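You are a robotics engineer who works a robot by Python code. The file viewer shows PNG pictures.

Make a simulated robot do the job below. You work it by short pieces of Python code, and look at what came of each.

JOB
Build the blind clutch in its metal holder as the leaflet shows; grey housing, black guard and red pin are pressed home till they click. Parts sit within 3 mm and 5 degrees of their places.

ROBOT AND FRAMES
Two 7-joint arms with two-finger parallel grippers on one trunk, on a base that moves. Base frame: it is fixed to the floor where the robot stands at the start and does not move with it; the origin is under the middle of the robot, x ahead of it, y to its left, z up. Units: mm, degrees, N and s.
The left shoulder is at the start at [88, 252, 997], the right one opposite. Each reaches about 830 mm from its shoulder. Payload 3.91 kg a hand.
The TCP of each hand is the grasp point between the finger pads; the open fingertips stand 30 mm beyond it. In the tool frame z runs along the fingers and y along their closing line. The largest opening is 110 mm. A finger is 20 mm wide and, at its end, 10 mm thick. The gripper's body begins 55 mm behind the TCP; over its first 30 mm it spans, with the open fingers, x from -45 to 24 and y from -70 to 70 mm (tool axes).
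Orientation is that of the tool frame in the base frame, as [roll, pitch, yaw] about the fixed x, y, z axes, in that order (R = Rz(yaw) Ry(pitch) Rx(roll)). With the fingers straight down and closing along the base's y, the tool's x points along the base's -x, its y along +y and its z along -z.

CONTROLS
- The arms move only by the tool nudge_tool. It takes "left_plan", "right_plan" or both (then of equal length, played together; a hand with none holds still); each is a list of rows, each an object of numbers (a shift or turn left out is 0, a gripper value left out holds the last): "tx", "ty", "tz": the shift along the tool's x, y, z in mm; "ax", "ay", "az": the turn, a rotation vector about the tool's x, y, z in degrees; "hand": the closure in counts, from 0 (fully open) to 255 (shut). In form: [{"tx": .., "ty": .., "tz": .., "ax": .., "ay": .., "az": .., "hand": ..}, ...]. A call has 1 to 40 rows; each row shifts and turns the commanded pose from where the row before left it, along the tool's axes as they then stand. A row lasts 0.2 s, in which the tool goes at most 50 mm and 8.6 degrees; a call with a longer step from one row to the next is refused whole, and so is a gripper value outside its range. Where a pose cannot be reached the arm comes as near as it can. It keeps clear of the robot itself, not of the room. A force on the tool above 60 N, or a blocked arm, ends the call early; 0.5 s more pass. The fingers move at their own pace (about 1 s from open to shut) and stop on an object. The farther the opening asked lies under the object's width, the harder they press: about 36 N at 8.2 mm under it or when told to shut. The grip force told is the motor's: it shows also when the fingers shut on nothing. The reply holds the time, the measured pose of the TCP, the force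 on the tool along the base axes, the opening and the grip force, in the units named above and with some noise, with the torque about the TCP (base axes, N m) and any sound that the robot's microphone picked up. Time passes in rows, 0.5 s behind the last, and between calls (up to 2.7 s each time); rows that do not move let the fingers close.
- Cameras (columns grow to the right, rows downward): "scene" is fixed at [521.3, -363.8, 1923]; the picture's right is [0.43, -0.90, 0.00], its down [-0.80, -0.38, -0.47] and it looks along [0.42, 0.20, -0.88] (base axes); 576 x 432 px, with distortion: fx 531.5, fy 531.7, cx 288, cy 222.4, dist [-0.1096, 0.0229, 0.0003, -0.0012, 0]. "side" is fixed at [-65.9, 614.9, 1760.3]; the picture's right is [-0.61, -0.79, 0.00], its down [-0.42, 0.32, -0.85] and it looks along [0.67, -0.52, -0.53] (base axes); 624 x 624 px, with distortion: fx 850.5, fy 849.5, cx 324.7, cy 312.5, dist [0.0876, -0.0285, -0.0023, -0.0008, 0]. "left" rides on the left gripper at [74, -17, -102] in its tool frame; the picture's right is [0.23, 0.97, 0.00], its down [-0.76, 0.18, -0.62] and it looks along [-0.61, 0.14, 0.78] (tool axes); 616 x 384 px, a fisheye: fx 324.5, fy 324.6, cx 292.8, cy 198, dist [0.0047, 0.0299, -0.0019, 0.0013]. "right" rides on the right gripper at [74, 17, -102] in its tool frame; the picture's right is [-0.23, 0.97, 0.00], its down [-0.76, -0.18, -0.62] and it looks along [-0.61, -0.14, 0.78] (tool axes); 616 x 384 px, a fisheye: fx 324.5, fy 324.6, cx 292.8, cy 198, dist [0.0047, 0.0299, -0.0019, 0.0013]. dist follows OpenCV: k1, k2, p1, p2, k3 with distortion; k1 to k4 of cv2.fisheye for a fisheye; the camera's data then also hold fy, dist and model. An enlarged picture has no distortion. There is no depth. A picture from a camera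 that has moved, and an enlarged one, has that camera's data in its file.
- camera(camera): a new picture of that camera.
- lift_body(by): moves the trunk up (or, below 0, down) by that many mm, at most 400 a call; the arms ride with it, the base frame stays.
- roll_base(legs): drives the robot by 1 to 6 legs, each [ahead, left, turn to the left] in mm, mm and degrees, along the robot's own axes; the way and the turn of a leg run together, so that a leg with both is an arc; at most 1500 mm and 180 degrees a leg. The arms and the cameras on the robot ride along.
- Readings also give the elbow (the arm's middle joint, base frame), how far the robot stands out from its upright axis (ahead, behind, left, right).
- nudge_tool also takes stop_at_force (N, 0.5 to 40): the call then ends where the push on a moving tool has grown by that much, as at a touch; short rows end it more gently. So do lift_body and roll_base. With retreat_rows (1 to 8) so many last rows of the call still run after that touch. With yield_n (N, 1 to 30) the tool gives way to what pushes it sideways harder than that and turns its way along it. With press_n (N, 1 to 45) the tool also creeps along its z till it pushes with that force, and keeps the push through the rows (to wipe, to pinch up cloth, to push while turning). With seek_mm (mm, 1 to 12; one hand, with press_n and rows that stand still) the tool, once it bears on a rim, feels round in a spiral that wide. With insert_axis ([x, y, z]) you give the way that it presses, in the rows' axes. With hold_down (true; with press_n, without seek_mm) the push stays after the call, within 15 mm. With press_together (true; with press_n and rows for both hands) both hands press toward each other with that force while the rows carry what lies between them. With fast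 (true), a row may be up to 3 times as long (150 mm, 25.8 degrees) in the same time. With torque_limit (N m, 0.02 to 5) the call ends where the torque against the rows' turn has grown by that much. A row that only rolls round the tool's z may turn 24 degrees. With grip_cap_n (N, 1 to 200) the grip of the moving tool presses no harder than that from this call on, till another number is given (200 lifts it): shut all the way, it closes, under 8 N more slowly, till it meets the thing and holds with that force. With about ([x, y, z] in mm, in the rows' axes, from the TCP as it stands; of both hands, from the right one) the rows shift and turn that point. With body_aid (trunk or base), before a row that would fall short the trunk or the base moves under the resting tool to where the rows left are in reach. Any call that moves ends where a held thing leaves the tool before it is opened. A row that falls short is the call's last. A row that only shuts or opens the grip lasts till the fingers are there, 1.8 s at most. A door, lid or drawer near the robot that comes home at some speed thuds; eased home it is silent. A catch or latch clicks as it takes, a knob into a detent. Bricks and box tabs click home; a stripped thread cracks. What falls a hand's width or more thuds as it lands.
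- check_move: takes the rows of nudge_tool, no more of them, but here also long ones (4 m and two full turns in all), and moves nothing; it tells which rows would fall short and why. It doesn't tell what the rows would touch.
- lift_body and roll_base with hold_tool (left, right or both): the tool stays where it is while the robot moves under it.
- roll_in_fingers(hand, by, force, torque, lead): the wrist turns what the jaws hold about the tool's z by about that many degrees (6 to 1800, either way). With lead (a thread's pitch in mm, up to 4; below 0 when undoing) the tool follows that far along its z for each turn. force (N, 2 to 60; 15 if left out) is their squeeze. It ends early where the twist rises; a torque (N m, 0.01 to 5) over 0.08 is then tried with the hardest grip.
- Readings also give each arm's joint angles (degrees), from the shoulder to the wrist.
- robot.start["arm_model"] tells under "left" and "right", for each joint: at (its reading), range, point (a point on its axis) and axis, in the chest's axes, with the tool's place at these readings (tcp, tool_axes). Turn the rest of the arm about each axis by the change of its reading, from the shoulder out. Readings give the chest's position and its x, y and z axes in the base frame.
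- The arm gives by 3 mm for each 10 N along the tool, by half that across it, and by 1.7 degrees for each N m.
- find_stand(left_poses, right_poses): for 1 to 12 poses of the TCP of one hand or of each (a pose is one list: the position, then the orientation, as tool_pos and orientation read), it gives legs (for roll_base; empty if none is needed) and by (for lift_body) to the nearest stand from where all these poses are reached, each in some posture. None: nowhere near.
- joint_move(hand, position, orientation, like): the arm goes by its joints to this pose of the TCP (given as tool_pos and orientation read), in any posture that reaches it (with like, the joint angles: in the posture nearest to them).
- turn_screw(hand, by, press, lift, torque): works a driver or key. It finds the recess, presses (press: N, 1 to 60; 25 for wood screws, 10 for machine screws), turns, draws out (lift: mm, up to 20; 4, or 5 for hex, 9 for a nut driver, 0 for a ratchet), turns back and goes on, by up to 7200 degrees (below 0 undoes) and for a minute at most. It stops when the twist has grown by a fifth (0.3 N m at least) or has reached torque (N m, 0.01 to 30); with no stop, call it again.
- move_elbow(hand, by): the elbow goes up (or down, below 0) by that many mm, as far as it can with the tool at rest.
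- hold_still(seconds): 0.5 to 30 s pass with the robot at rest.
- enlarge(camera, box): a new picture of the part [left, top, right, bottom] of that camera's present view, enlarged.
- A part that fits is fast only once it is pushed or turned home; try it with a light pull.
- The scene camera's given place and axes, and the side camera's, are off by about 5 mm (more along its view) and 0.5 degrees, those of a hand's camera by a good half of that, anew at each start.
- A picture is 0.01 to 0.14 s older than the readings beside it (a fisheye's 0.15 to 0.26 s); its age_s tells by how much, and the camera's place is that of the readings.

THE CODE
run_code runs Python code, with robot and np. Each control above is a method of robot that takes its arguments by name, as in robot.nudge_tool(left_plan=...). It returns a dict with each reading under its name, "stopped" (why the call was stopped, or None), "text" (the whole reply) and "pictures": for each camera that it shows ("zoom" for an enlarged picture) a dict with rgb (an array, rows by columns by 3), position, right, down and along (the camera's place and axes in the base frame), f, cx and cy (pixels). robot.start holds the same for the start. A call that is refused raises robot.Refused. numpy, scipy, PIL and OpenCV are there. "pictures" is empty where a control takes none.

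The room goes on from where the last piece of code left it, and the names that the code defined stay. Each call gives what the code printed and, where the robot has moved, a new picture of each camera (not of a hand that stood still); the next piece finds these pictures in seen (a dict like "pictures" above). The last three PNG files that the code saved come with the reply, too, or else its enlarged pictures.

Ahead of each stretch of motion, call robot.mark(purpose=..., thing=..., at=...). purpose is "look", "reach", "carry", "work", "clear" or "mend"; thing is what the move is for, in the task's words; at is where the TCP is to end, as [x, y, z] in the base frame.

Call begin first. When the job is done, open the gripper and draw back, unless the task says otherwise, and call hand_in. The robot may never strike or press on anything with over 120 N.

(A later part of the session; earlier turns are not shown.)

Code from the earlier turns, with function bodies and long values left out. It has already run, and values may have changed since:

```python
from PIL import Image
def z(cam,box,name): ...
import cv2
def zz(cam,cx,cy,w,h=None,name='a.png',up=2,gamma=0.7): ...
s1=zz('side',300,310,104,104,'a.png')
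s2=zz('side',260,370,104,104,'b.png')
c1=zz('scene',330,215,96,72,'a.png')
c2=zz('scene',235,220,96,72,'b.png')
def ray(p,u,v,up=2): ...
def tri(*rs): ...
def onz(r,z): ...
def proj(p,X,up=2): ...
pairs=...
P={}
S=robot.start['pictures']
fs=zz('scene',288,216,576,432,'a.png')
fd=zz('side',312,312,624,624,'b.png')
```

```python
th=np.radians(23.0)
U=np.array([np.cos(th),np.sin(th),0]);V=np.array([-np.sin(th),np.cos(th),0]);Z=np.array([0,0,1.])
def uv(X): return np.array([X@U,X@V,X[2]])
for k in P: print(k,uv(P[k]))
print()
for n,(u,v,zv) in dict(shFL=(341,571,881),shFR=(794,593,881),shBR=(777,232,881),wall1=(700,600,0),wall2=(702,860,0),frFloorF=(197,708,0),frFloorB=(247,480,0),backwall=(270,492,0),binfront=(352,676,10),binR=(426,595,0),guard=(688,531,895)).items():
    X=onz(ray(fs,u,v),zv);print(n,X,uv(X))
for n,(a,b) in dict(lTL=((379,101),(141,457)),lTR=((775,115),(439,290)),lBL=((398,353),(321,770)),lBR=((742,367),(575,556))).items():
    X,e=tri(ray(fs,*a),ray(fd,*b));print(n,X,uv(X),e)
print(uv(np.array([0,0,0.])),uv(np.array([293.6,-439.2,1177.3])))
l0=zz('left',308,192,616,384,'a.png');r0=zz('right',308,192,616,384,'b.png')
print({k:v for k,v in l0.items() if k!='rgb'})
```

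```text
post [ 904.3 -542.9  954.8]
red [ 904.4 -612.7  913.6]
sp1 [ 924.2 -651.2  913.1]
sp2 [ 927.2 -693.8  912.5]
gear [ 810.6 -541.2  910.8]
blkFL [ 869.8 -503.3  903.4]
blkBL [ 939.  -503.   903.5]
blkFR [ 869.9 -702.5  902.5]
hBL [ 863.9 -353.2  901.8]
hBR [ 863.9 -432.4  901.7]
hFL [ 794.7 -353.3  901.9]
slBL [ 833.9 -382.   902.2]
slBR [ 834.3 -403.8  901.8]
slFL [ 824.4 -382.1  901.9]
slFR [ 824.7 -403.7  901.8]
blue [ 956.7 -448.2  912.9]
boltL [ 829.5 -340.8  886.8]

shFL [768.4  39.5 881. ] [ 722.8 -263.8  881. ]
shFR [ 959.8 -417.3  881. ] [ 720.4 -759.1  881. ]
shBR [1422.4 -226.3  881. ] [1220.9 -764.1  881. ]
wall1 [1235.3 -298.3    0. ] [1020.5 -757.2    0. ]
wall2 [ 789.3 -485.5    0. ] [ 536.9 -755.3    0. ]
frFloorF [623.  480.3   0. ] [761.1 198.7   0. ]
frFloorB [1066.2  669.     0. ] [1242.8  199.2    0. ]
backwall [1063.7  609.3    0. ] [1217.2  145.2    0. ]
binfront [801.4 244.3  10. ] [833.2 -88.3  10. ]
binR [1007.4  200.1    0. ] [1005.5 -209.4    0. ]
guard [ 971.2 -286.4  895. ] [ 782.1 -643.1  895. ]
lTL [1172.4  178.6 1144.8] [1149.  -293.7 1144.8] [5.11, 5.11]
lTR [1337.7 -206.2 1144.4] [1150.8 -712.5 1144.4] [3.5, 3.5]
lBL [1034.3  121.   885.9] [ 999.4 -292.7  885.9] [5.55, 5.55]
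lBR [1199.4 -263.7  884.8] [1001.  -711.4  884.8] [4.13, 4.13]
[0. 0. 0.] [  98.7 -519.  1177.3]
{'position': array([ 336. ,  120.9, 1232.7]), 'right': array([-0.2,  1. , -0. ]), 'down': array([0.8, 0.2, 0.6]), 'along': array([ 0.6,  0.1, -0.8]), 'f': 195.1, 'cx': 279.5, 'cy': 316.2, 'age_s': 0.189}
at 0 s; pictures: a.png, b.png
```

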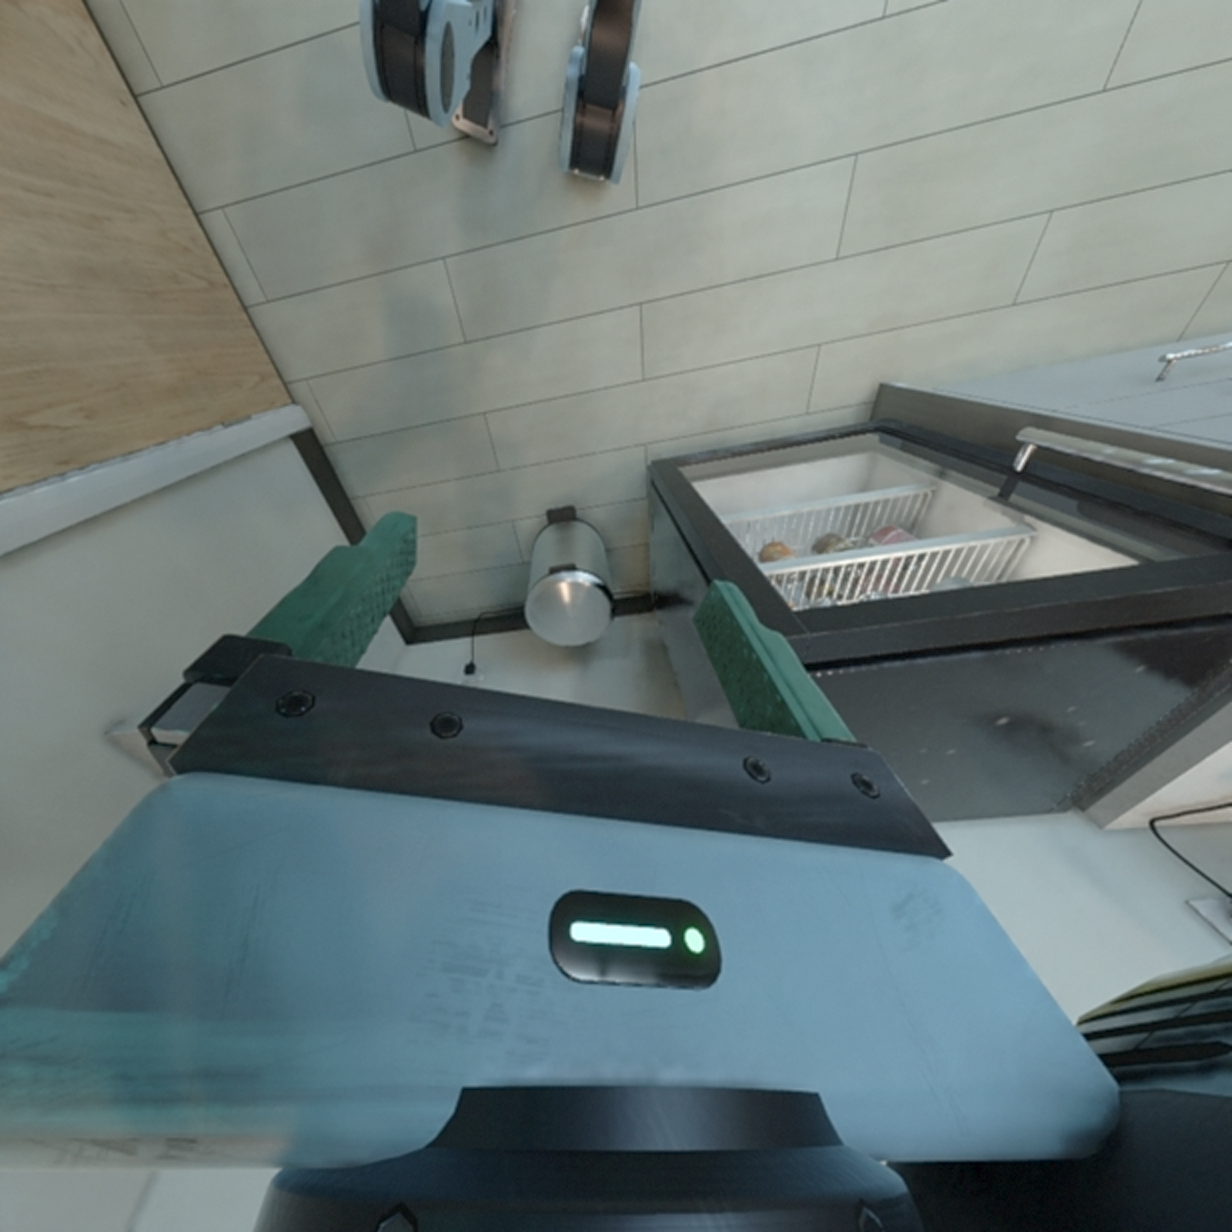

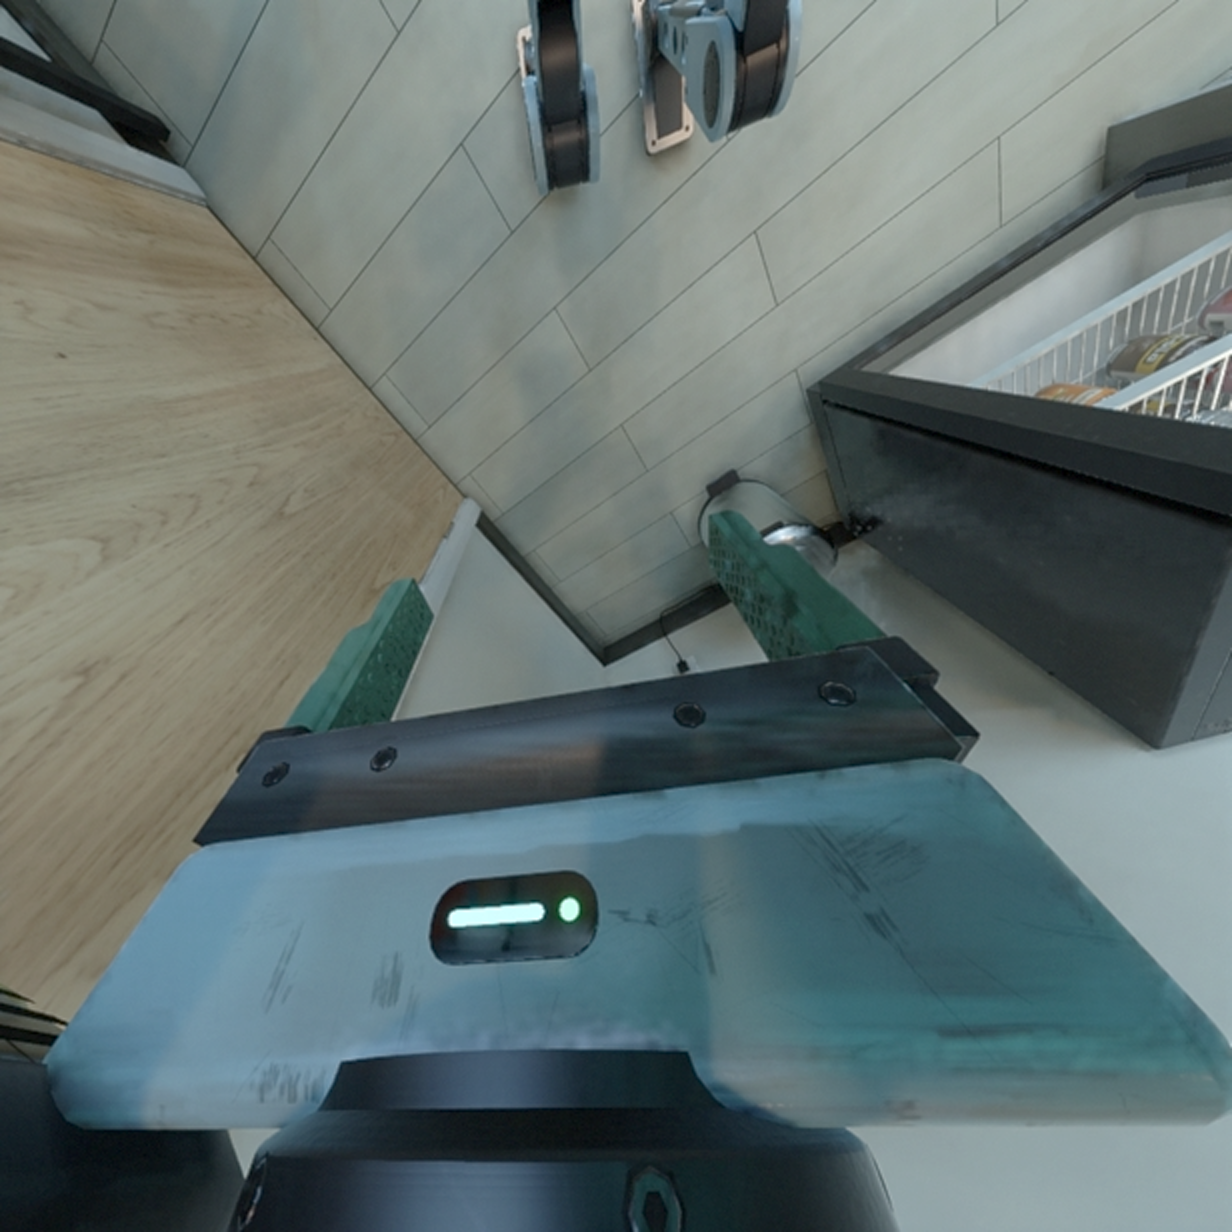

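```python
from scipy.spatial.transform import Rotation as Rot
def W(u,v,z): return U*u+V*v+Z*z
def pose(u,v,z,phi): # phi: hand yaw relative to the shelf
    return list(map(float,W(u,v,z)))+[180.,0.,float((180+23+phi+180)%360-180)]
ps=[pose(829,-393,935,0),pose(829,-393,1020,-30),pose(904,-543,950,0),pose(927,-694,935,-90),pose(927,-694,1020,-90),pose(782,-643,912,0),pose(957,-448,930,0)]
print(robot.find_stand(right_poses=ps)['text'])
print(robot.find_stand(left_poses=ps)['text'])
print(robot.check_move(right_plan=[{'tx':-200,'tz':200}]))
h1=zz('side',410,410,240,260,'a.png')
h2=zz('scene',300,100,70,52,'b.png')
h3=zz('scene',355,90,70,52,'c.png')
```

```text
legs: [[525.0, 0.0, 0.0], [0.0, 0.0, 15.0]]
by: 0.0
legs: [[450.0, -225.0, 0.0], [0.0, 0.0, -60.0]]
by: 0.0
{'stopped': None, 'text': 'every row is in reach', 'every row is in reach': '', 'pictures': {}}
at 0 s; pictures: scene, side, a.png, b.png, c.png
```

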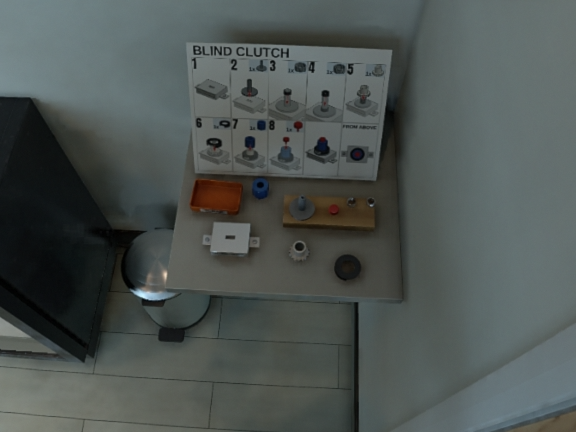

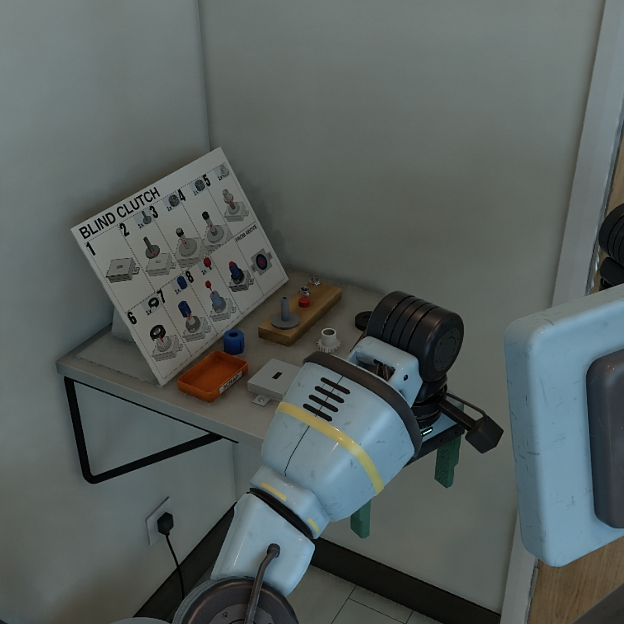

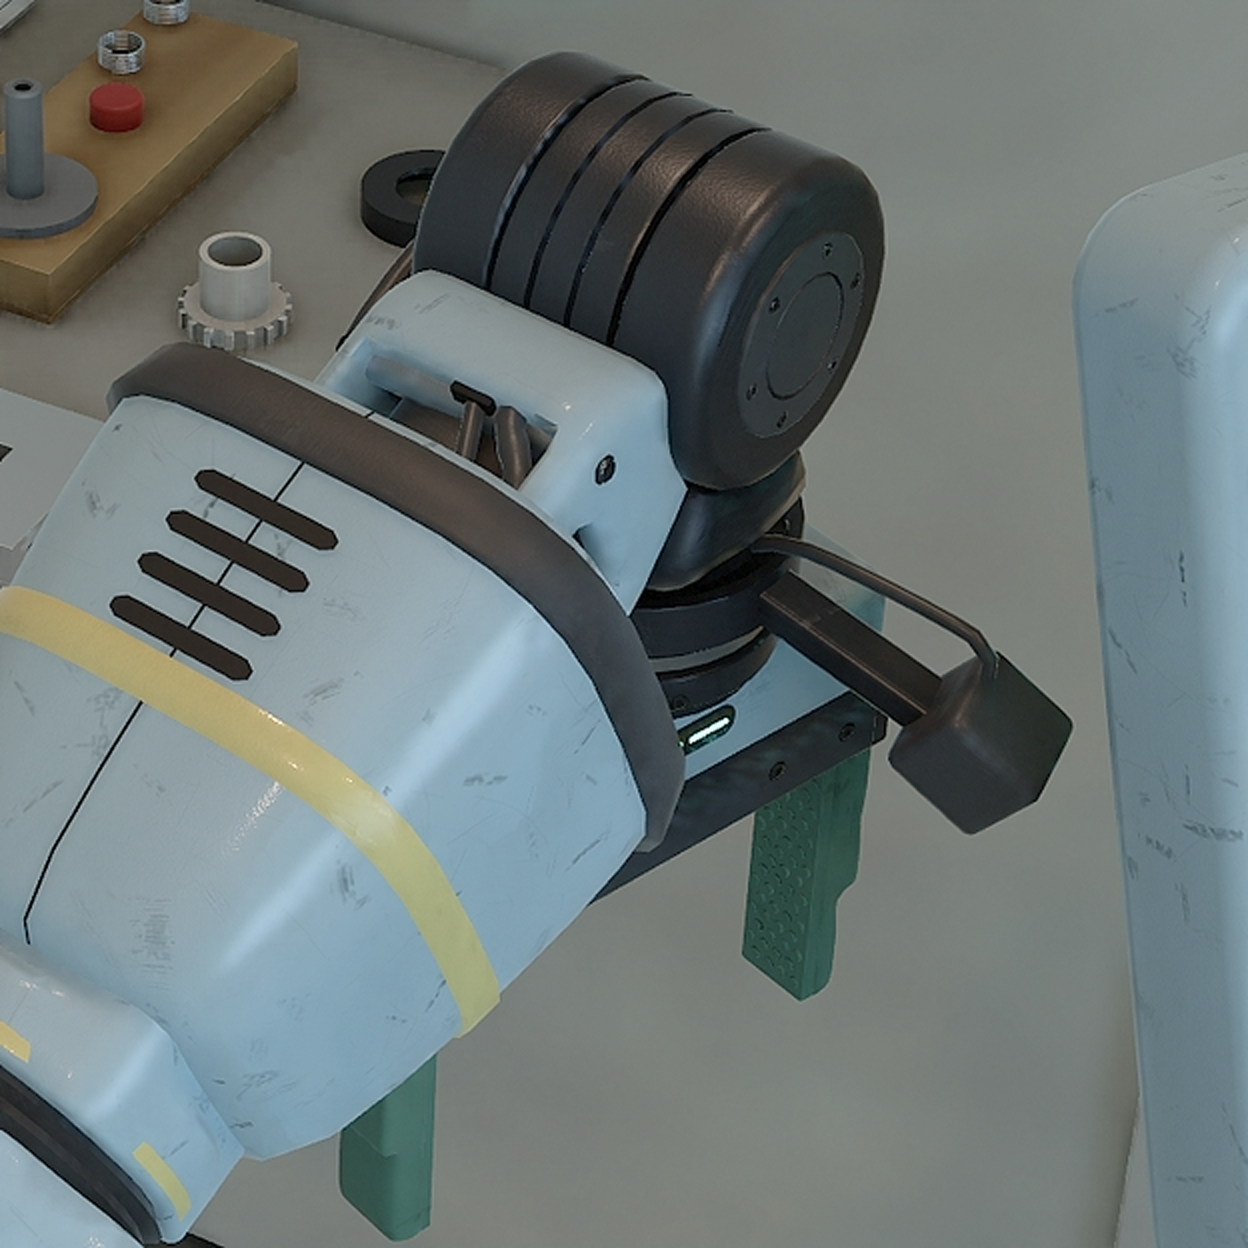

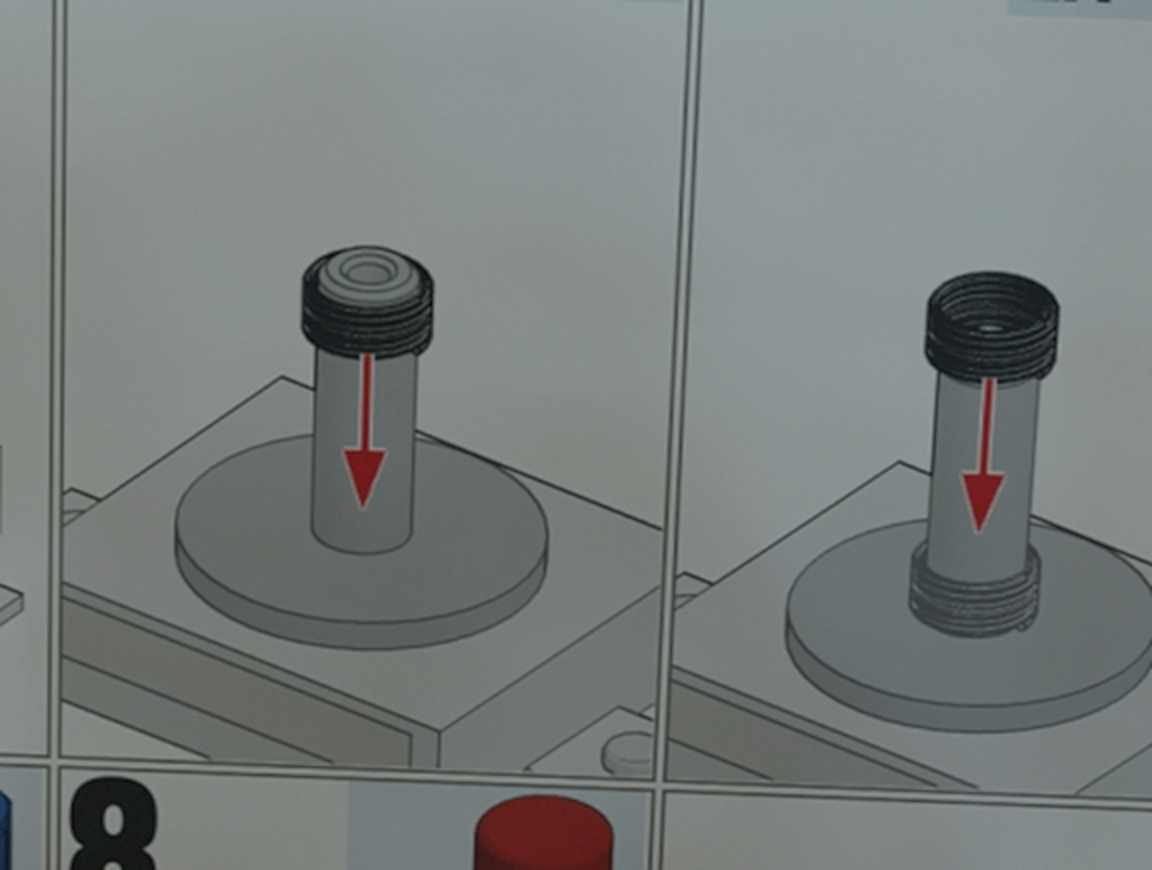

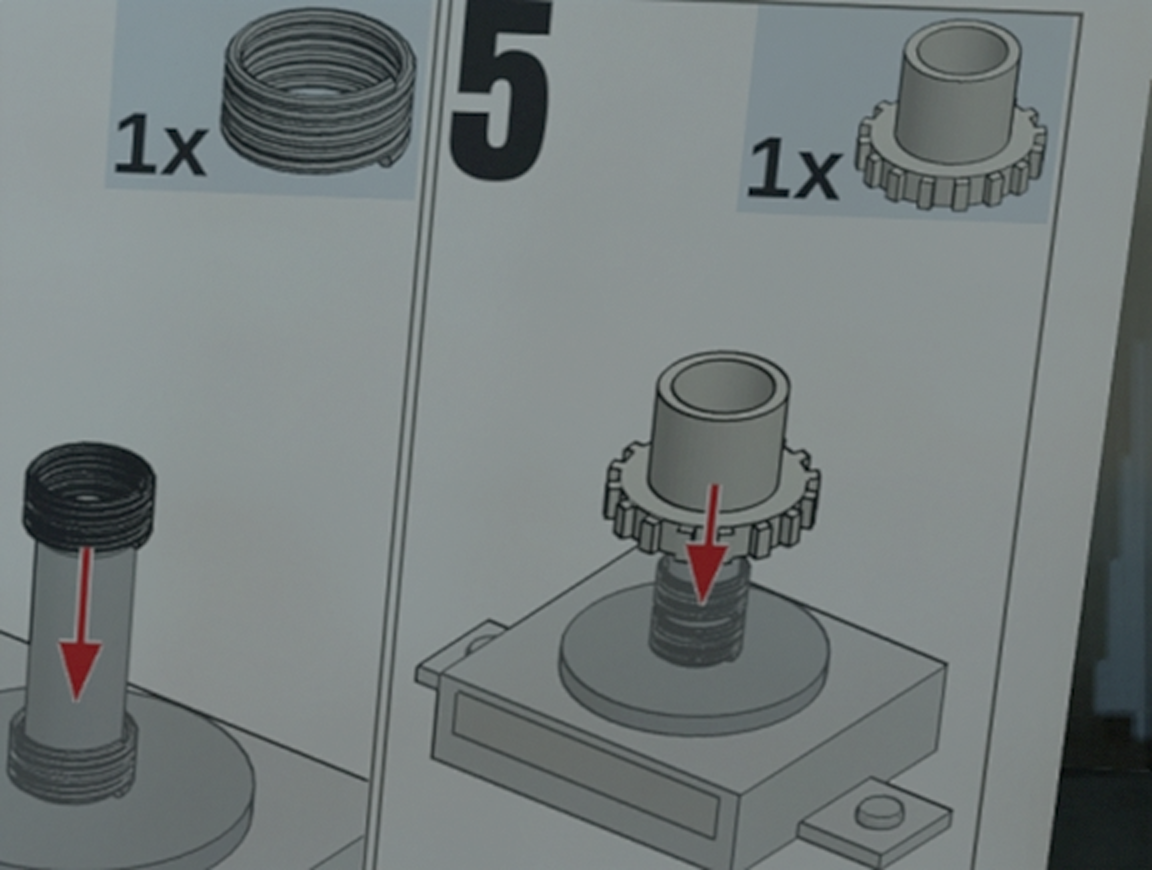

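```python
print('kneeL',tri(ray(l0,590,180),ray(r0,762,120)))
print('kneeR',tri(ray(l0,408,108),ray(r0,570,187)))
print('footR',tri(ray(l0,490,143),ray(r0,528,110)))
def onV(r,v):
    o,d=r;return o+d*(v-o@V)/(d@V)
print('freezer top',uv(onV(ray(fs,73,204),199)))
X,e=tri(ray(fs,316,602),ray(l0,564,567));print('bin hinge',uv(X),e)
X,e=tri(ray(fs,352,665),ray(l0,562,513));print('bin pedal',uv(X),e)
X,e=tri(ray(l0,300,408),ray(r0,468,497));print('door frame',uv(X),e)
AM=robot.start['arm_model']
def fk(side,q):
    m=AM[side];R=np.eye(3);t=np.zeros(3);pts=[]
    for i in range(7):
        a=np.array(m['axis'][i]);p=np.array(m['point'][i])
        pts.append(R@p+t)
        Ri=Rot.from_rotvec(a/np.linalg.norm(a)*np.radians(q[i]-m['at'][i])).as_matrix()
        t=t+R@(p-Ri@p);R=R@Ri
    return R@np.array(m['tcp'])+t,R@np.array(m['tool_axes']).T,np.array(pts)
st=robot.start
Rc=np.array(st['chest axes']).T;pc=np.array(st['chest position'])
p,R,pts=fk('right',st['right_joint angles']);print(Rc@p+pc,Rc@R,pts@Rc.T+pc)
```

```text
kneeL (array([181.8, 126.4, 455.4]), [1.62, 1.62])
kneeR (array([ 172.3, -118.1,  420.6]), [1.35, 1.35])
footR (array([   7.1, -127.6, -133.2]), [62.27, 62.27])
freezer top [1254.4  199.   846.6]
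bin hinge [863.3 -89.6 324.3] [9.67, 9.67]
bin pedal [843.2 -90.    9.4] [11.77, 11.77]
door frame [ 416.6 -796.4  -65.7] [4.83, 4.83]
[ 390.4 -184.9 1138.2] [[-1.  0. -0.]
 [ 0.  1.  0.]
 [ 0.  0. -1.]] [[  88.  -181.9  998.2]
 [  88.  -251.9  998.2]
 [ 147.5 -314.9 1047.8]
 [ 297.3 -438.9 1179.5]
 [ 340.5 -367.2 1239.2]
 [ 390.5 -184.9 1328.2]
 [ 390.5 -184.9 1273.2]]
at 0 s; pictures: none, as the robot has not moved
```

```python
def Rtool(phi,lean=0):
    return Rot.from_euler('xyz',[180,0,203+phi],degrees=True).as_matrix()@Rot.from_euler('y',lean,degrees=True).as_matrix()
def ik(side,q,pt,Rt,n=60):
    q=np.array(q,float);rg=np.array(AM[side]['range'])
    for it in range(n):
        p,R,_=fk(side,q)
        e=np.r_[pt-p,200*Rot.from_matrix(Rt@R.T).as_rotvec()]
        if np.linalg.norm(e)<0.3:break
        J=np.zeros((6,7))
        for i in range(7):
            q2=q.copy();q2[i]+=0.1;p2,R2,_=fk(side,q2)
            J[:,i]=np.r_[p2-p,200*Rot.from_matrix(R2@R.T).as_rotvec()]/0.1
        w=np.ones(7)
        for _ in range(2):
            Jw=J*w;dq=w*(Jw.T@np.linalg.solve(Jw@Jw.T+0.01*np.eye(6),e))
            w=np.where(((q>=rg[:,1]-.01)&(dq>0))|((q<=rg[:,0]+.01)&(dq<0)),0,w)
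        dq*=min(1,6/np.abs(dq).max());q=np.clip(q+dq,rg[:,0],rg[:,1])
    return q,np.linalg.norm(e)
def sim(pc,Rc,q,seq,side='right'):
    for n,(u,v,zz_,phi) in seq:
        q,e=ik(side,q,Rc.T@(W(u,v,zz_)-pc),Rc.T@Rtool(phi))
        el=uv(Rc@fk(side,q)[2][3]+pc)
        print(n,np.round(q),round(e,1),el)
seq=[('hov',(904,-543,1030,0)),('hous',(904,-543,955,0)),('holdhov',(829,-393,1010,0)),('hold',(829,-393,950,0)),('sp2',(927,-694,935,-90)),('sp2h',(927,-694,1010,-90)),('hold',(829,-393,1000,-45)),('guard',(782,-643,913,0)),('hold',(829,-393,1000,-35)),('blue',(957,-448,930,-20))]
for (bx,by,hd,lift,pitch) in [(520,130,-8,0,35.9),(540,130,-8,180,25),(560,120,-10,220,20)]:
    Rz=Rot.from_euler('z',hd,degrees=True).as_matrix()
    Rc2=Rz@Rot.from_euler('y',pitch,degrees=True).as_matrix();pc2=np.array([bx,by,0])+Rz@np.array([72,0,1010+lift])
    print(bx,by,hd,lift);sim(pc2,Rc2,st['right_joint angles'],seq)
```

```text
520 130 -8 0
hov [ 147.   33.  -83.   82.  -74.  110. -158.] 0.0 [ 627.6 -621.7 1107.2]
hous [ 140.   37.  -86.   90.  -78.  103. -156.] 0.0 [ 619.4 -637.4 1071.5]
holdhov [ 149.   32.  -80.  112.  -63.  103. -127.] 0.0 [ 630.9 -615.2 1118.2]
hold [ 143.   34.  -83.  117.  -69.   98. -125.] 0.1 [ 632.3 -625.5 1089.1]
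sp2 [141.  35. -95.  60. -81.  99. -96.] 0.0 [ 629.4 -632.4 1070.9]
sp2h [ 147.   30.  -94.   50.  -80.  107. -100.] 0.0 [ 644.6 -612.1 1105.9]
hold [150.  33. -83. 113. -63. 100. -82.] 0.0 [ 625.9 -615.7 1123.3]
guard [ 136.   62.  -84.  104.  -82.  103. -168.] 0.0 [ 483.5 -677.3 1031.6]
hold [149.  33. -82. 113. -64. 101. -92.] 0.0 [ 628.4 -616.5 1118.5]
blue [ 139.   23.  -87.   87.  -79.   98. -126.] 0.0 [ 688.6 -592.  1069.7]
540 130 -8 180
hov [ 124.   42.  -96.  102.  -83.   89. -152.] 0.2 [ 618.8 -661.5 1222.4]
hous [ 118.   42. -100.  102.  -90.   82. -151.] 0.3 [ 622.6 -662.6 1189. ]
holdhov [ 124.   36.  -96.  128.  -85.   85. -119.] 0.0 [ 652.9 -645.6 1222.3]
hold [ 118.   35. -101.  127.  -94.   81. -118.] 0.0 [ 658.2 -645.4 1189.3]
sp2 [ 115.   41. -100.   72.  -87.   80.  -90.] 0.2 [ 623.9 -662.1 1175.4]
sp2h [122.  42. -98.  73. -84.  88. -90.] 0.0 [ 620.  -662.6 1208.1]
hold [123.  35. -97. 128. -86.  85. -74.] 0.0 [ 653.8 -645.7 1217.2]
guard [ 116.   66. -105.  110.  -95.   77. -166.] 0.0 [ 485.3 -687.7 1176.1]
hold [123.  35. -96. 128. -86.  85. -84.] 0.0 [ 653.8 -645.8 1216.5]
blue [ 115.   26. -100.   95.  -91.   80. -121.] 0.0 [ 703.2 -615.2 1174.5]
560 120 -10 220
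hov [ 118.   40. -101.  105.  -86.   83. -149.] 0.0 [ 627.9 -676.7 1255.1]
hous [ 111.   38. -105.  103.  -93.   76. -148.] 0.3 [ 635.1 -675.3 1219.8]
holdhov [ 116.   31. -101.  129.  -91.   81. -115.] 0.0 [ 672.8 -654.7 1249.3]
hold [ 110.   30. -106.  127. -100.   77. -114.] 0.0 [ 678.6 -652.2 1214.2]
sp2 [ 107.   40. -103.   75.  -88.   75.  -87.] 0.0 [ 628.5 -677.4 1202.1]
sp2h [ 114.   41. -101.   78.  -85.   83.  -87.] 0.2 [ 620.5 -681.  1236.2]
hold [ 114.   31. -101.  129.  -93.   81.  -70.] 0.0 [ 673.6 -654.9 1240.6]
guard [ 110.   62. -112.  112.  -98.   70. -162.] 0.1 [ 499.8 -703.1 1213. ]
hold [ 115.   31. -101.  129.  -93.   81.  -80.] 0.0 [ 673.7 -654.8 1241.4]
blue [ 107.   22. -104.   96.  -94.   75. -118.] 0.1 [ 716.4 -623.9 1200.9]
at 0 s; pictures: none, as the robot has not moved
```

```python
from scipy.optimize import least_squares
from scipy.ndimage import map_coordinates, gaussian_filter
def shot(cam,cx,cy,w,h=None,n=3):
    h=h or w
    acc=[]
    for i in range(n):
        p=robot.enlarge(camera=cam,box=[int(round(cx-w/2)),int(round(cy-h/2)),int(round(cx+w/2)),int(round(cy+h/2))])['pictures']['zoom']
        acc.append(p['rgb'].astype(float))
    p=dict(p);p['rgb']=np.mean(acc,0);return p
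def show(p,name,curves=(),up=2,gamma=0.7,pts=None):
    im=(255*(np.clip(p['rgb'],0,255)/255.)**gamma).astype(np.uint8)
    im=np.ascontiguousarray(cv2.resize(im,None,fx=up,fy=up,interpolation=cv2.INTER_CUBIC))
    for c in curves:
        for q in proj(p,c,up):
            if np.all(np.abs(q)<5000): cv2.circle(im,(int(round(q[0]*16)),int(round(q[1]*16))),16,(0,255,0),-1,cv2.LINE_AA,4)
    if pts is not None:
        for q in pts: cv2.circle(im,(int(((q[0]+.5)*up-.5)*16),int(((q[1]+.5)*up-.5)*16)),16,(255,0,255),-1,cv2.LINE_AA,4)
    if name: Image.fromarray(im).save(name)
    return im
def circ(u,v,z,r,a0=0,a1=360,n=60):
    a=np.radians(np.linspace(a0,a1,n))
    return W(u,v,z)+r*(np.outer(np.cos(a),U)+np.outer(np.sin(a),V))
def seg(a,b,n=20,m=0.08):
    t=np.linspace(m,1-m,n)[:,None];return W(*a)*(1-t)+W(*b)*t
def fitm(model,x0,wins=(8,4,2.5),prior=None,verbose=True):
    # model(x)-> list of (picture, Nx3 curve)
    x=np.array(x0,float)
    for win in wins:
        obs=[]
        for p,c in model(x):
            if '_g' not in p: p['_g']=[gaussian_filter(np.sqrt(np.clip(p['rgb'][...,k].astype(float),0,255))*16,1.0) for k in range(3)]
            q=proj(p,c,1);t=np.gradient(q,axis=0);t/=np.linalg.norm(t,axis=1)[:,None];nn=np.c_[-t[:,1],t[:,0]]
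            s=np.arange(-win-1,win+1.01,0.25)
            xy=q[:,None,:]+s[None,:,None]*nn[:,None,:]
            g=sum(np.gradient(map_coordinates(G,[xy[...,1],xy[...,0]],order=3,mode='nearest',prefilter=False),axis=1)**2 for G in p['_g'])**.5*4
            g2=g[:,4:-4];i=g2.argmax(1);gm=g2.max(1)
            H,Wd=p['rgb'].shape[:2]
            ok=(i>0)&(i<g2.shape[1]-1)&(gm>1.2)&(q[:,0]>3)&(q[:,1]>3)&(q[:,0]<Wd-4)&(q[:,1]<H-4)
            obs.append((q+nn*s[4:-4][i][:,None],nn,ok))
        def res(x):
            r=np.concatenate([(((proj(p,c,1)-o)*nn).sum(1))[ok] for (p,c),(o,nn,ok) in zip(model(x),obs)])
            return r if prior is None else np.r_[r,prior(x)]
        sol=least_squares(res,x,loss='cauchy',f_scale=max(0.5,win/5));x=sol.x
    if verbose: print(np.round(x,2).tolist(),'med',round(float(np.median(np.abs(sol.fun))),2),len(sol.fun))
    fitm.obs=obs
    return x
np.set_printoptions(precision=2)
C1=shot('scene',330,215,96,72);C2=shot('scene',235,225,96,72);C3=shot('scene',325,258,96,72);C4=shot('scene',260,190,96,72)
S1=shot('side',300,310,104);S2=shot('side',260,370,104);S3=shot('side',345,330,104)
LF=[shot('scene',215,145,72,54),shot('scene',340,150,80,60),shot('side',185,320,104),shot('side',245,270,104)]
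m_gear=lambda x:[(p,c) for p in (C3,S1) for c in (circ(x[0],x[1],x[2],x[3]),circ(x[0],x[1],x[2],x[4]))]
# make the two fixed cameras agree first
def adj(p,d):
    q=dict(p);R=Rot.from_rotvec(np.radians(d[3:])).as_matrix()
    q['position']=np.array(p['position'])+d[:3]
    for k in('right','down','along'):q[k]=R@np.array(p[k])
    return q
allp=list(pairs.values())+[((fs,)+a,(fd,)+b) for a,b in [((379,101),(141,457)),((775,115),(439,290)),((398,353),(321,770)),((742,367),(575,556))]]
def rs(d):
    r=[]
    for a,b in allp:
        o1,d1=ray(adj(a[0],d[:6]),*a[1:]);o2,d2=ray(adj(b[0],d[6:]),*b[1:]);n=np.cross(d1,d2)
        r.append((o1-o2)@n/np.linalg.norm(n)/(0.2 if a[0] is not fs else 1.))
    # left fingertip corners in the side view
    T=np.array(st['left_tool_pos'])
    for off,px in [((10,-55,-30),(742,956)),((-10,-55,-30),(802,1001))]:
        r+=list((proj(adj(h1,d[6:]),T+np.array(off))[0]-px)/5)
    return np.r_[r,d/np.array([4,4,5,.3,.3,.3]*2)]
dd=least_squares(rs,np.zeros(12)).x;print(dd,rs(dd))
for k,(a,b) in pairs.items():
    P[k],e=tri(ray(adj(a[0],dd[:6]),*a[1:]),ray(adj(b[0],dd[6:]),*b[1:]));print(k,uv(P[k]),e)
show(C4,'a.png');
```

```text
[-4.23 -1.9   1.45 -0.33  0.24  0.31  1.48 -2.58  1.26  0.01 -0.03 -0.15] [ 1.15 -0.2   0.34  0.62 -0.18  0.09  1.16 -1.59 -0.04 -0.28 -0.98 -2.88 -0.2   0.69  3.13  0.09 -0.35 -0.97 -1.   -0.23 -0.89  0.06 -0.36  0.31  0.23 -1.06
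 -0.47  0.29 -1.11  0.81  1.04  0.37 -0.64  0.25  0.04 -0.1  -0.5 ]
post [ 895.06 -542.77  958.51] [0.11, 0.11]
red [ 895.28 -612.45  917.46] [0.02, 0.02]
sp1 [ 914.96 -650.73  917.07] [0.03, 0.03]
sp2 [ 918.02 -693.14  916.51] [0.06, 0.06]
gear [ 802.08 -541.72  914.23] [0.02, 0.02]
blkFL [ 860.74 -503.64  907.03] [0.01, 0.01]
blkBL [ 929.25 -502.91  907.43] [0.12, 0.12]
blkFR [ 861.27 -702.3   906.25] [0.16, 0.16]
hBL [ 854.49 -353.96  905.41] [0.0, 0.0]
hBR [ 854.68 -432.99  905.33] [0.03, 0.03]
hFL [ 785.81 -354.4   905.24] [0.1, 0.1]
slBL [ 824.75 -382.79  905.68] [0.29, 0.29]
slBR [ 825.2  -404.53  905.32] [0.02, 0.02]
slFL [ 815.4  -382.99  905.35] [0.07, 0.07]
slFR [ 815.66 -404.52  905.31] [0.31, 0.31]
blue [ 946.62 -448.18  916.87] [0.01, 0.01]
boltL [ 820.3  -341.82  890.34] [0.04, 0.04]
at 0 s; pictures: a.png
```

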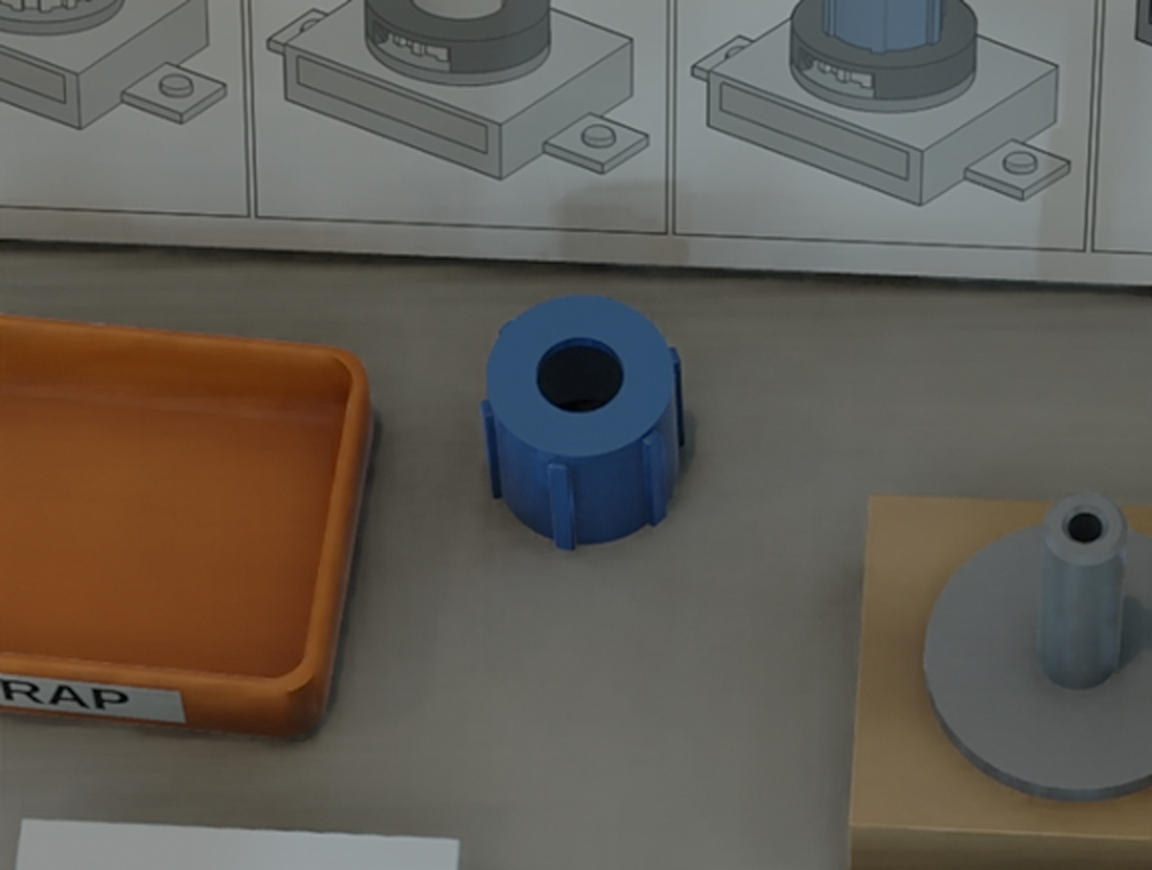

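```python
A1,A2,A3,A4=[adj(p,dd[:6]) for p in (C1,C2,C3,C4)]
B1,B2,B3=[adj(p,dd[6:]) for p in (S1,S2,S3)]
def az(p,u,v):
    c=uv(np.array(p['position']));return np.degrees(np.arctan2(c[1]-v,c[0]-u))
def near(p,u,v,z,r,hw=75,n=40):
    a=az(p,u,v);return circ(u,v,z,r,a-hw,a+hw,n)
def far(p,u,v,z,r,hw=75,n=40):
    a=az(p,u,v)+180;return circ(u,v,z,r,a-hw,a+hw,n)
def sil(p,u,v,z0,z1,r):
    c=uv(np.array(p['position']));a=np.radians(az(p,u,v));d=np.hypot(c[0]-u,c[1]-v);b=np.arccos(min(1,r/d))
    return [seg((u+r*np.cos(a+s*b),v+r*np.sin(a+s*b),z0),(u+r*np.cos(a+s*b),v+r*np.sin(a+s*b),z1)) for s in(-1,1)]
print('gear u v ztop ro ri zdisc')
mg=lambda x:[(p,c) for p in (A3,B1) for c in (circ(*x[:3],x[3]),circ(*x[:3],x[4]),near(p,x[0],x[1],x[5],x[3]))]
xg=fitm(mg,[802.1,-541.7,914.2,13.5,10.5,893])
print('housing u v ztop rhole rpost zdisc rdisc zbot')
mh=lambda x:[(p,c) for p in (A1,B1) for c in [circ(*x[:3],x[3]),near(p,x[0],x[1],x[5],x[6],150),near(p,x[0],x[1],x[7],x[6])]+sil(p,x[0],x[1],x[5],x[2]-2,x[4])]
xh=fitm(mh,[895,-542.8,958.5,3,7.5,912,28,907],wins=(4,3,2))
print('blue u v ztop ro ri zbot')
mb=lambda x:[(p,c) for p in (A4,B2) for c in (circ(*x[:3],x[3]),circ(*x[:3],x[4]),near(p,x[0],x[1],x[5],x[3]))]
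xb=fitm(mb,[946.6,-448.2,916.9,17.8,8.2,884])
print('guard u v ztop ro ri zbot')
mk=lambda x:[(A3,circ(*x[:3],x[3])),(A3,circ(*x[:3],x[4])),(B3,circ(*x[:3],x[3],-60,100)),(B3,circ(*x[:3],x[4],-50,100)),(B3,circ(x[0],x[1],x[5],x[3],40,95))]
xk=fitm(mk,[775,-642,898,28,14.5,884],wins=(14,8,4,2))
print('red u v ztop r zbot')
mr=lambda x:[(p,c) for p in (A1,B1) for c in [far(p,x[0],x[1],x[2],x[3]),near(p,x[0],x[1],x[4],x[3])]+sil(p,x[0],x[1],x[4],x[2],x[3])]
xr=fitm(mr,[895.3,-612.5,917,11,907])
xs1=fitm(mr,[915,-650.7,917,9.8,907]);xs2=fitm(mr,[918,-693.1,916.5,9.8,907])
allc=mg(xg)+mh(xh)+mb(xb)+mk(xk)+mr(xr)+mr(xs1)+mr(xs2)
show(B1,'a.png',[c for p,c in allc if p is B1]);show(A3,'b.png',[c for p,c in allc if p is A3]);
```

```text
gear u v ztop ro ri zdisc
[801.98, -541.73, 914.17, 13.5, 10.43, 891.27] med 0.27 317
housing u v ztop rhole rpost zdisc rdisc zbot
[895.24, -542.92, 958.19, 3.02, 7.33, 912.4, 27.9, 907.46] med 0.2 344
blue u v ztop ro ri zbot
[946.8, -448.29, 916.68, 17.44, 8.13, 883.89] med 0.17 298
guard u v ztop ro ri zbot
[770.23, -644.88, 895.54, 27.95, 14.44, 883.08] med 0.23 285
red u v ztop r zbot
[895.38, -612.49, 917.3, 10.59, 907.03] med 0.26 240
[915.34, -650.87, 916.04, 9.54, 908.19] med 0.32 211
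[918.5, -693.29, 915.19, 9.58, 908.8] med 0.33 208
at 0 s; pictures: a.png, b.png
```

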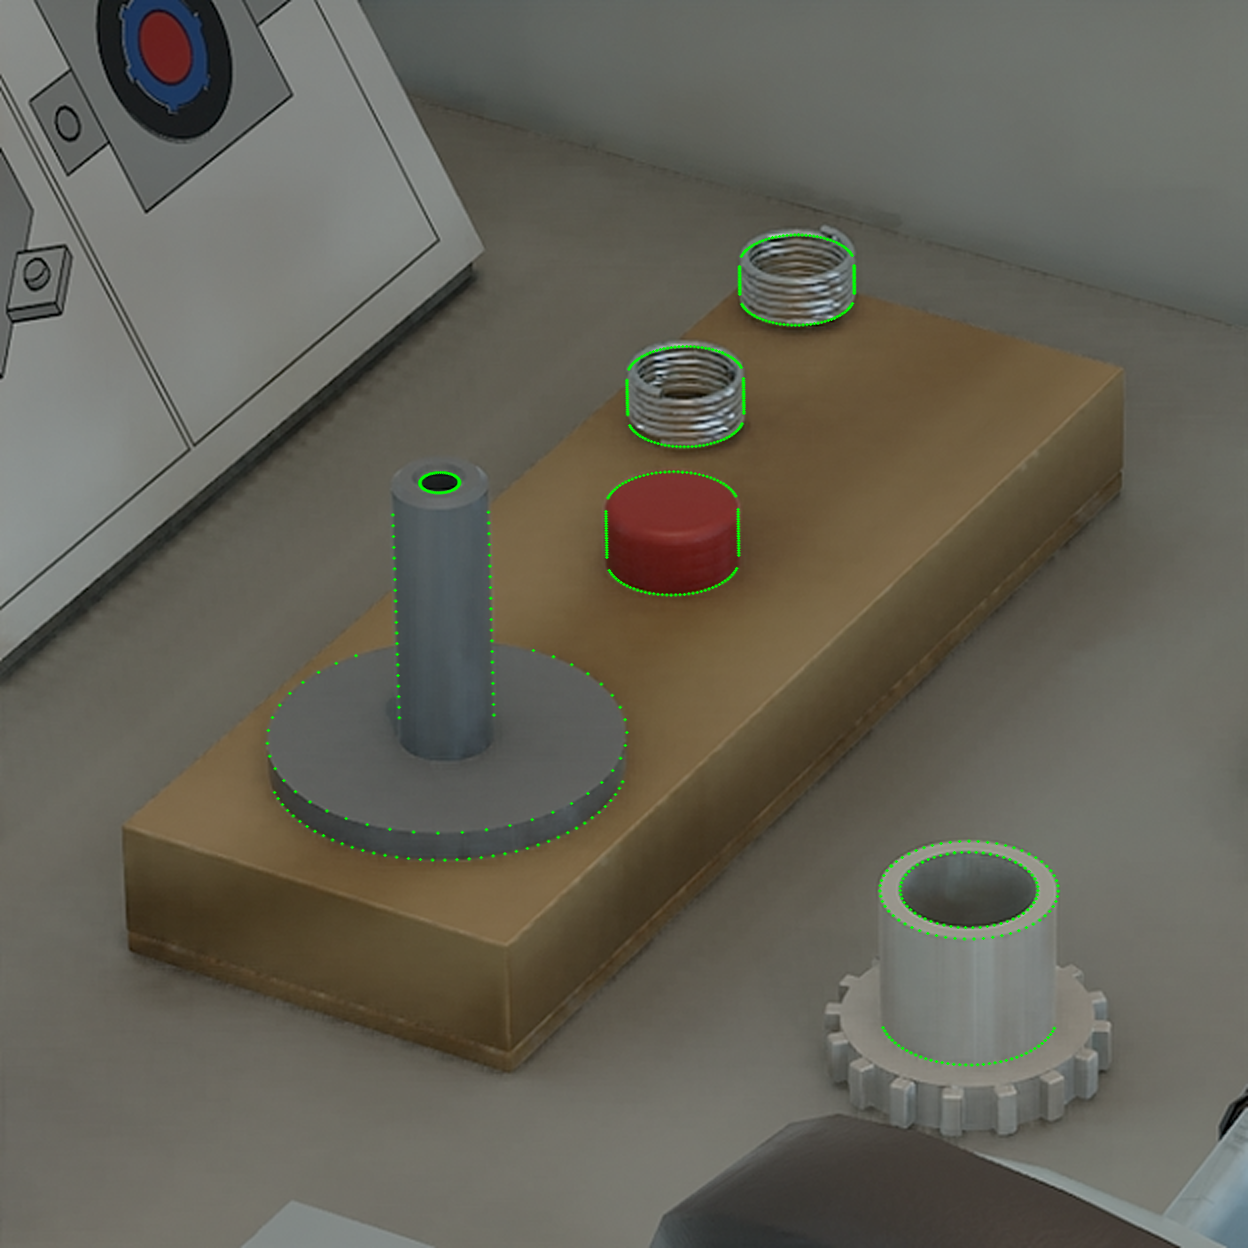

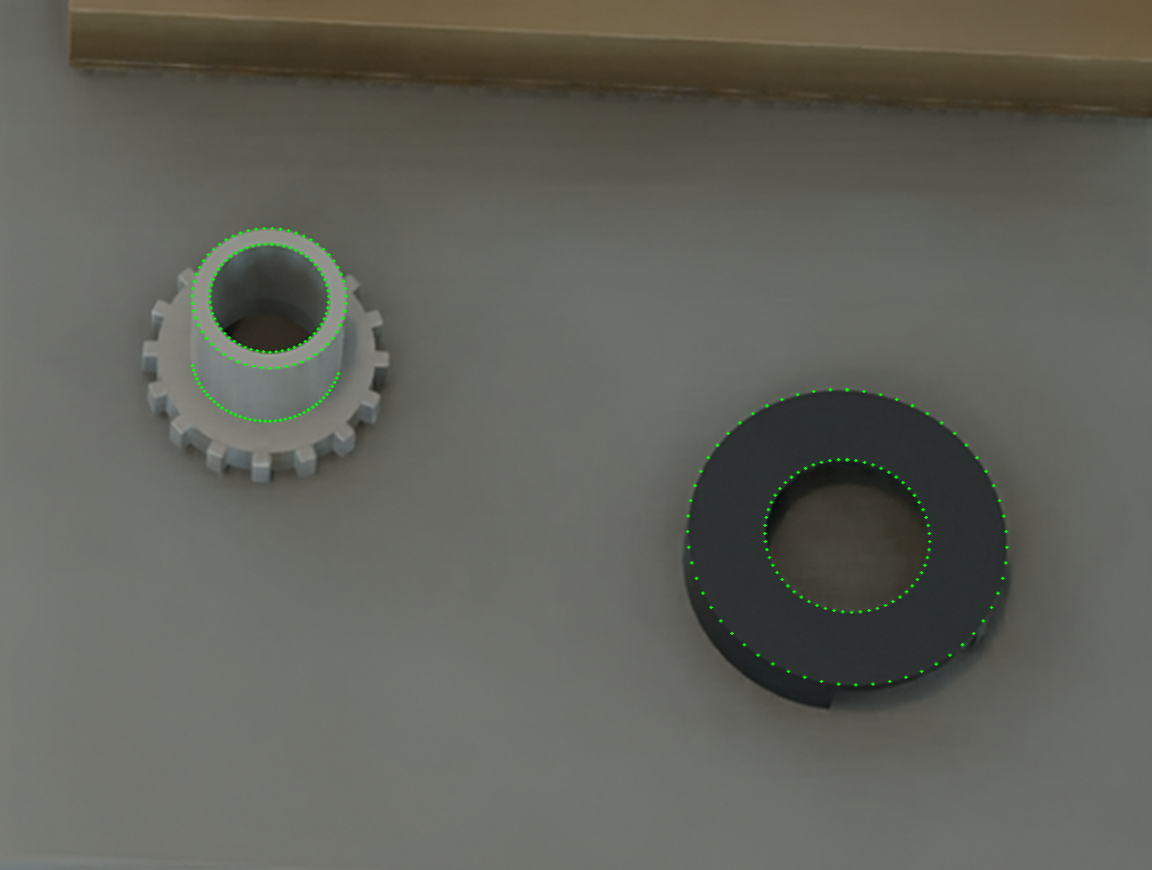

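```python
def ang(p,px,c,z):
    X=uv(onz(ray(p,*px),z));return round(np.degrees(np.arctan2(X[1]-c[1],X[0]-c[0]))%360,1),round(np.hypot(X[0]-c[0],X[1]-c[1]),1)
print('gap',ang(A3,(831,708),xk,883.3),ang(A3,(976,645),xk,883.3))
print('ribs',[ang(A4,q,xb,883.7) for q in [(565,549),(657,525),(685,440),(495,494)]],[ang(B2,q,xb,883.7) for q in [(289,446),(406,420)]])
print('teeth',[ang(A3,q,xg,883.5) for q in [(261,481),(307,474),(215,471)]])
Rc2=Rc;pc2=pc+np.array([495,170,0])
seq=[('hov',(895,-543,1030,-90)),('hous',(895,-543,955,-90)),('holdhov',(820,-393,1010,-90)),('hold',(820,-393,950,-90)),('sp2',(918,-694,938,-90)),('sp2h',(918,-694,1000,-90)),('hold',(820,-393,1020,-90)),('gear',(802,-542,926,-90)),('guard',(770,-645,916,-100)),('hold',(820,-393,1010,-135)),('blue',(947,-448,930,-90))]
sim(pc2,Rc2,st['right_joint angles'],seq)
for i in range(4):
    r=robot.camera(camera='right');print(list(r.keys()),r['pictures']['right']['position'],r['pictures']['right']['along'].tolist())
show(r0,'a.png',[np.array([st['left_elbow']])+np.array([495,170,0])+70*np.array(d) for d in [(0,0,0),(1,0,0),(0,1,0),(0,0,1),(0,0,-1)]])
print(proj(r0,np.array(st['left_elbow'])+np.array([495,170,0])),proj(fs,np.array(st['left_elbow'])+np.array([495,170,0])),proj(l0,np.array(st['left_elbow'])+np.array([495,170,0])),proj(fd,np.array(st['left_elbow'])+np.array([495,170,0])))
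```

```text
gap (np.float64(176.9), np.float64(27.8)) (np.float64(238.7), np.float64(28.0))
ribs [(np.float64(171.4), np.float64(18.7)), (np.float64(229.0), np.float64(18.8)), (np.float64(290.0), np.float64(19.3)), (np.float64(113.1), np.float64(18.4))] [(np.float64(111.8), np.float64(18.1)), (np.float64(172.2), np.float64(18.4))]
teeth [(np.float64(180.5), np.float64(21.8)), (np.float64(202.5), np.float64(21.7)), (np.float64(158.4), np.float64(21.9))]
hov [157.  49. -98.  86. -70. 107. -74.] 0.2 [ 607.43 -596.49 1120.9 ]
hous [ 151.   52. -101.   94.  -74.   99.  -72.] 0.0 [ 598.7  -610.29 1090.33]
holdhov [161.  49. -94. 117. -59.  99. -43.] 0.0 [ 595.48 -594.47 1134.39]
hold [156.  51. -97. 123. -66.  93. -41.] 0.2 [ 596.72 -604.22 1110.2 ]
sp2 [ 146.   48. -103.   61.  -80.   99. -102.] 0.3 [ 626.87 -604.25 1076.12]
sp2h [ 151.   44. -102.   53.  -79.  105. -105.] 0.2 [ 640.45 -589.97 1102.9 ]
hold [162.  49. -94. 116. -58. 100. -44.] 0.0 [ 594.61 -592.02 1140.06]
gear [ 153.   69. -101.  114.  -75.   99.  -67.] 0.1 [ 511.63 -631.33 1060.81]
guard [ 153.   77. -103.  103.  -81.  102.  -77.] 0.0 [ 468.77 -632.82 1039.46]
hold [163.  49. -97. 117. -58.  98.   1.] 0.0 [ 591.69 -592.32 1141.26]
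blue [146.  40. -98.  94. -74.  94. -59.] 0.0 [ 669.03 -579.05 1090.52]
['stopped', 'text', 'taken', 'pictures'] [ 315.8 -167.3 1240.3] [0.6055, -0.1427, -0.783]
['stopped', 'text', 'taken', 'pictures'] [ 315.8 -167.3 1240.3] [0.6055, -0.1427, -0.783]
['stopped', 'text', 'taken', 'pictures'] [ 315.8 -167.3 1240.3] [0.6055, -0.1427, -0.783]
['stopped', 'text', 'taken', 'pictures'] [ 315.8 -167.3 1240.3] [0.6055, -0.1427, -0.783]
[[1831.49  963.75]] [[-154.49  188.61]] [[ 869.36 1034.77]] [[-288.38  820.23]]
at 0 s; pictures: a.png
```

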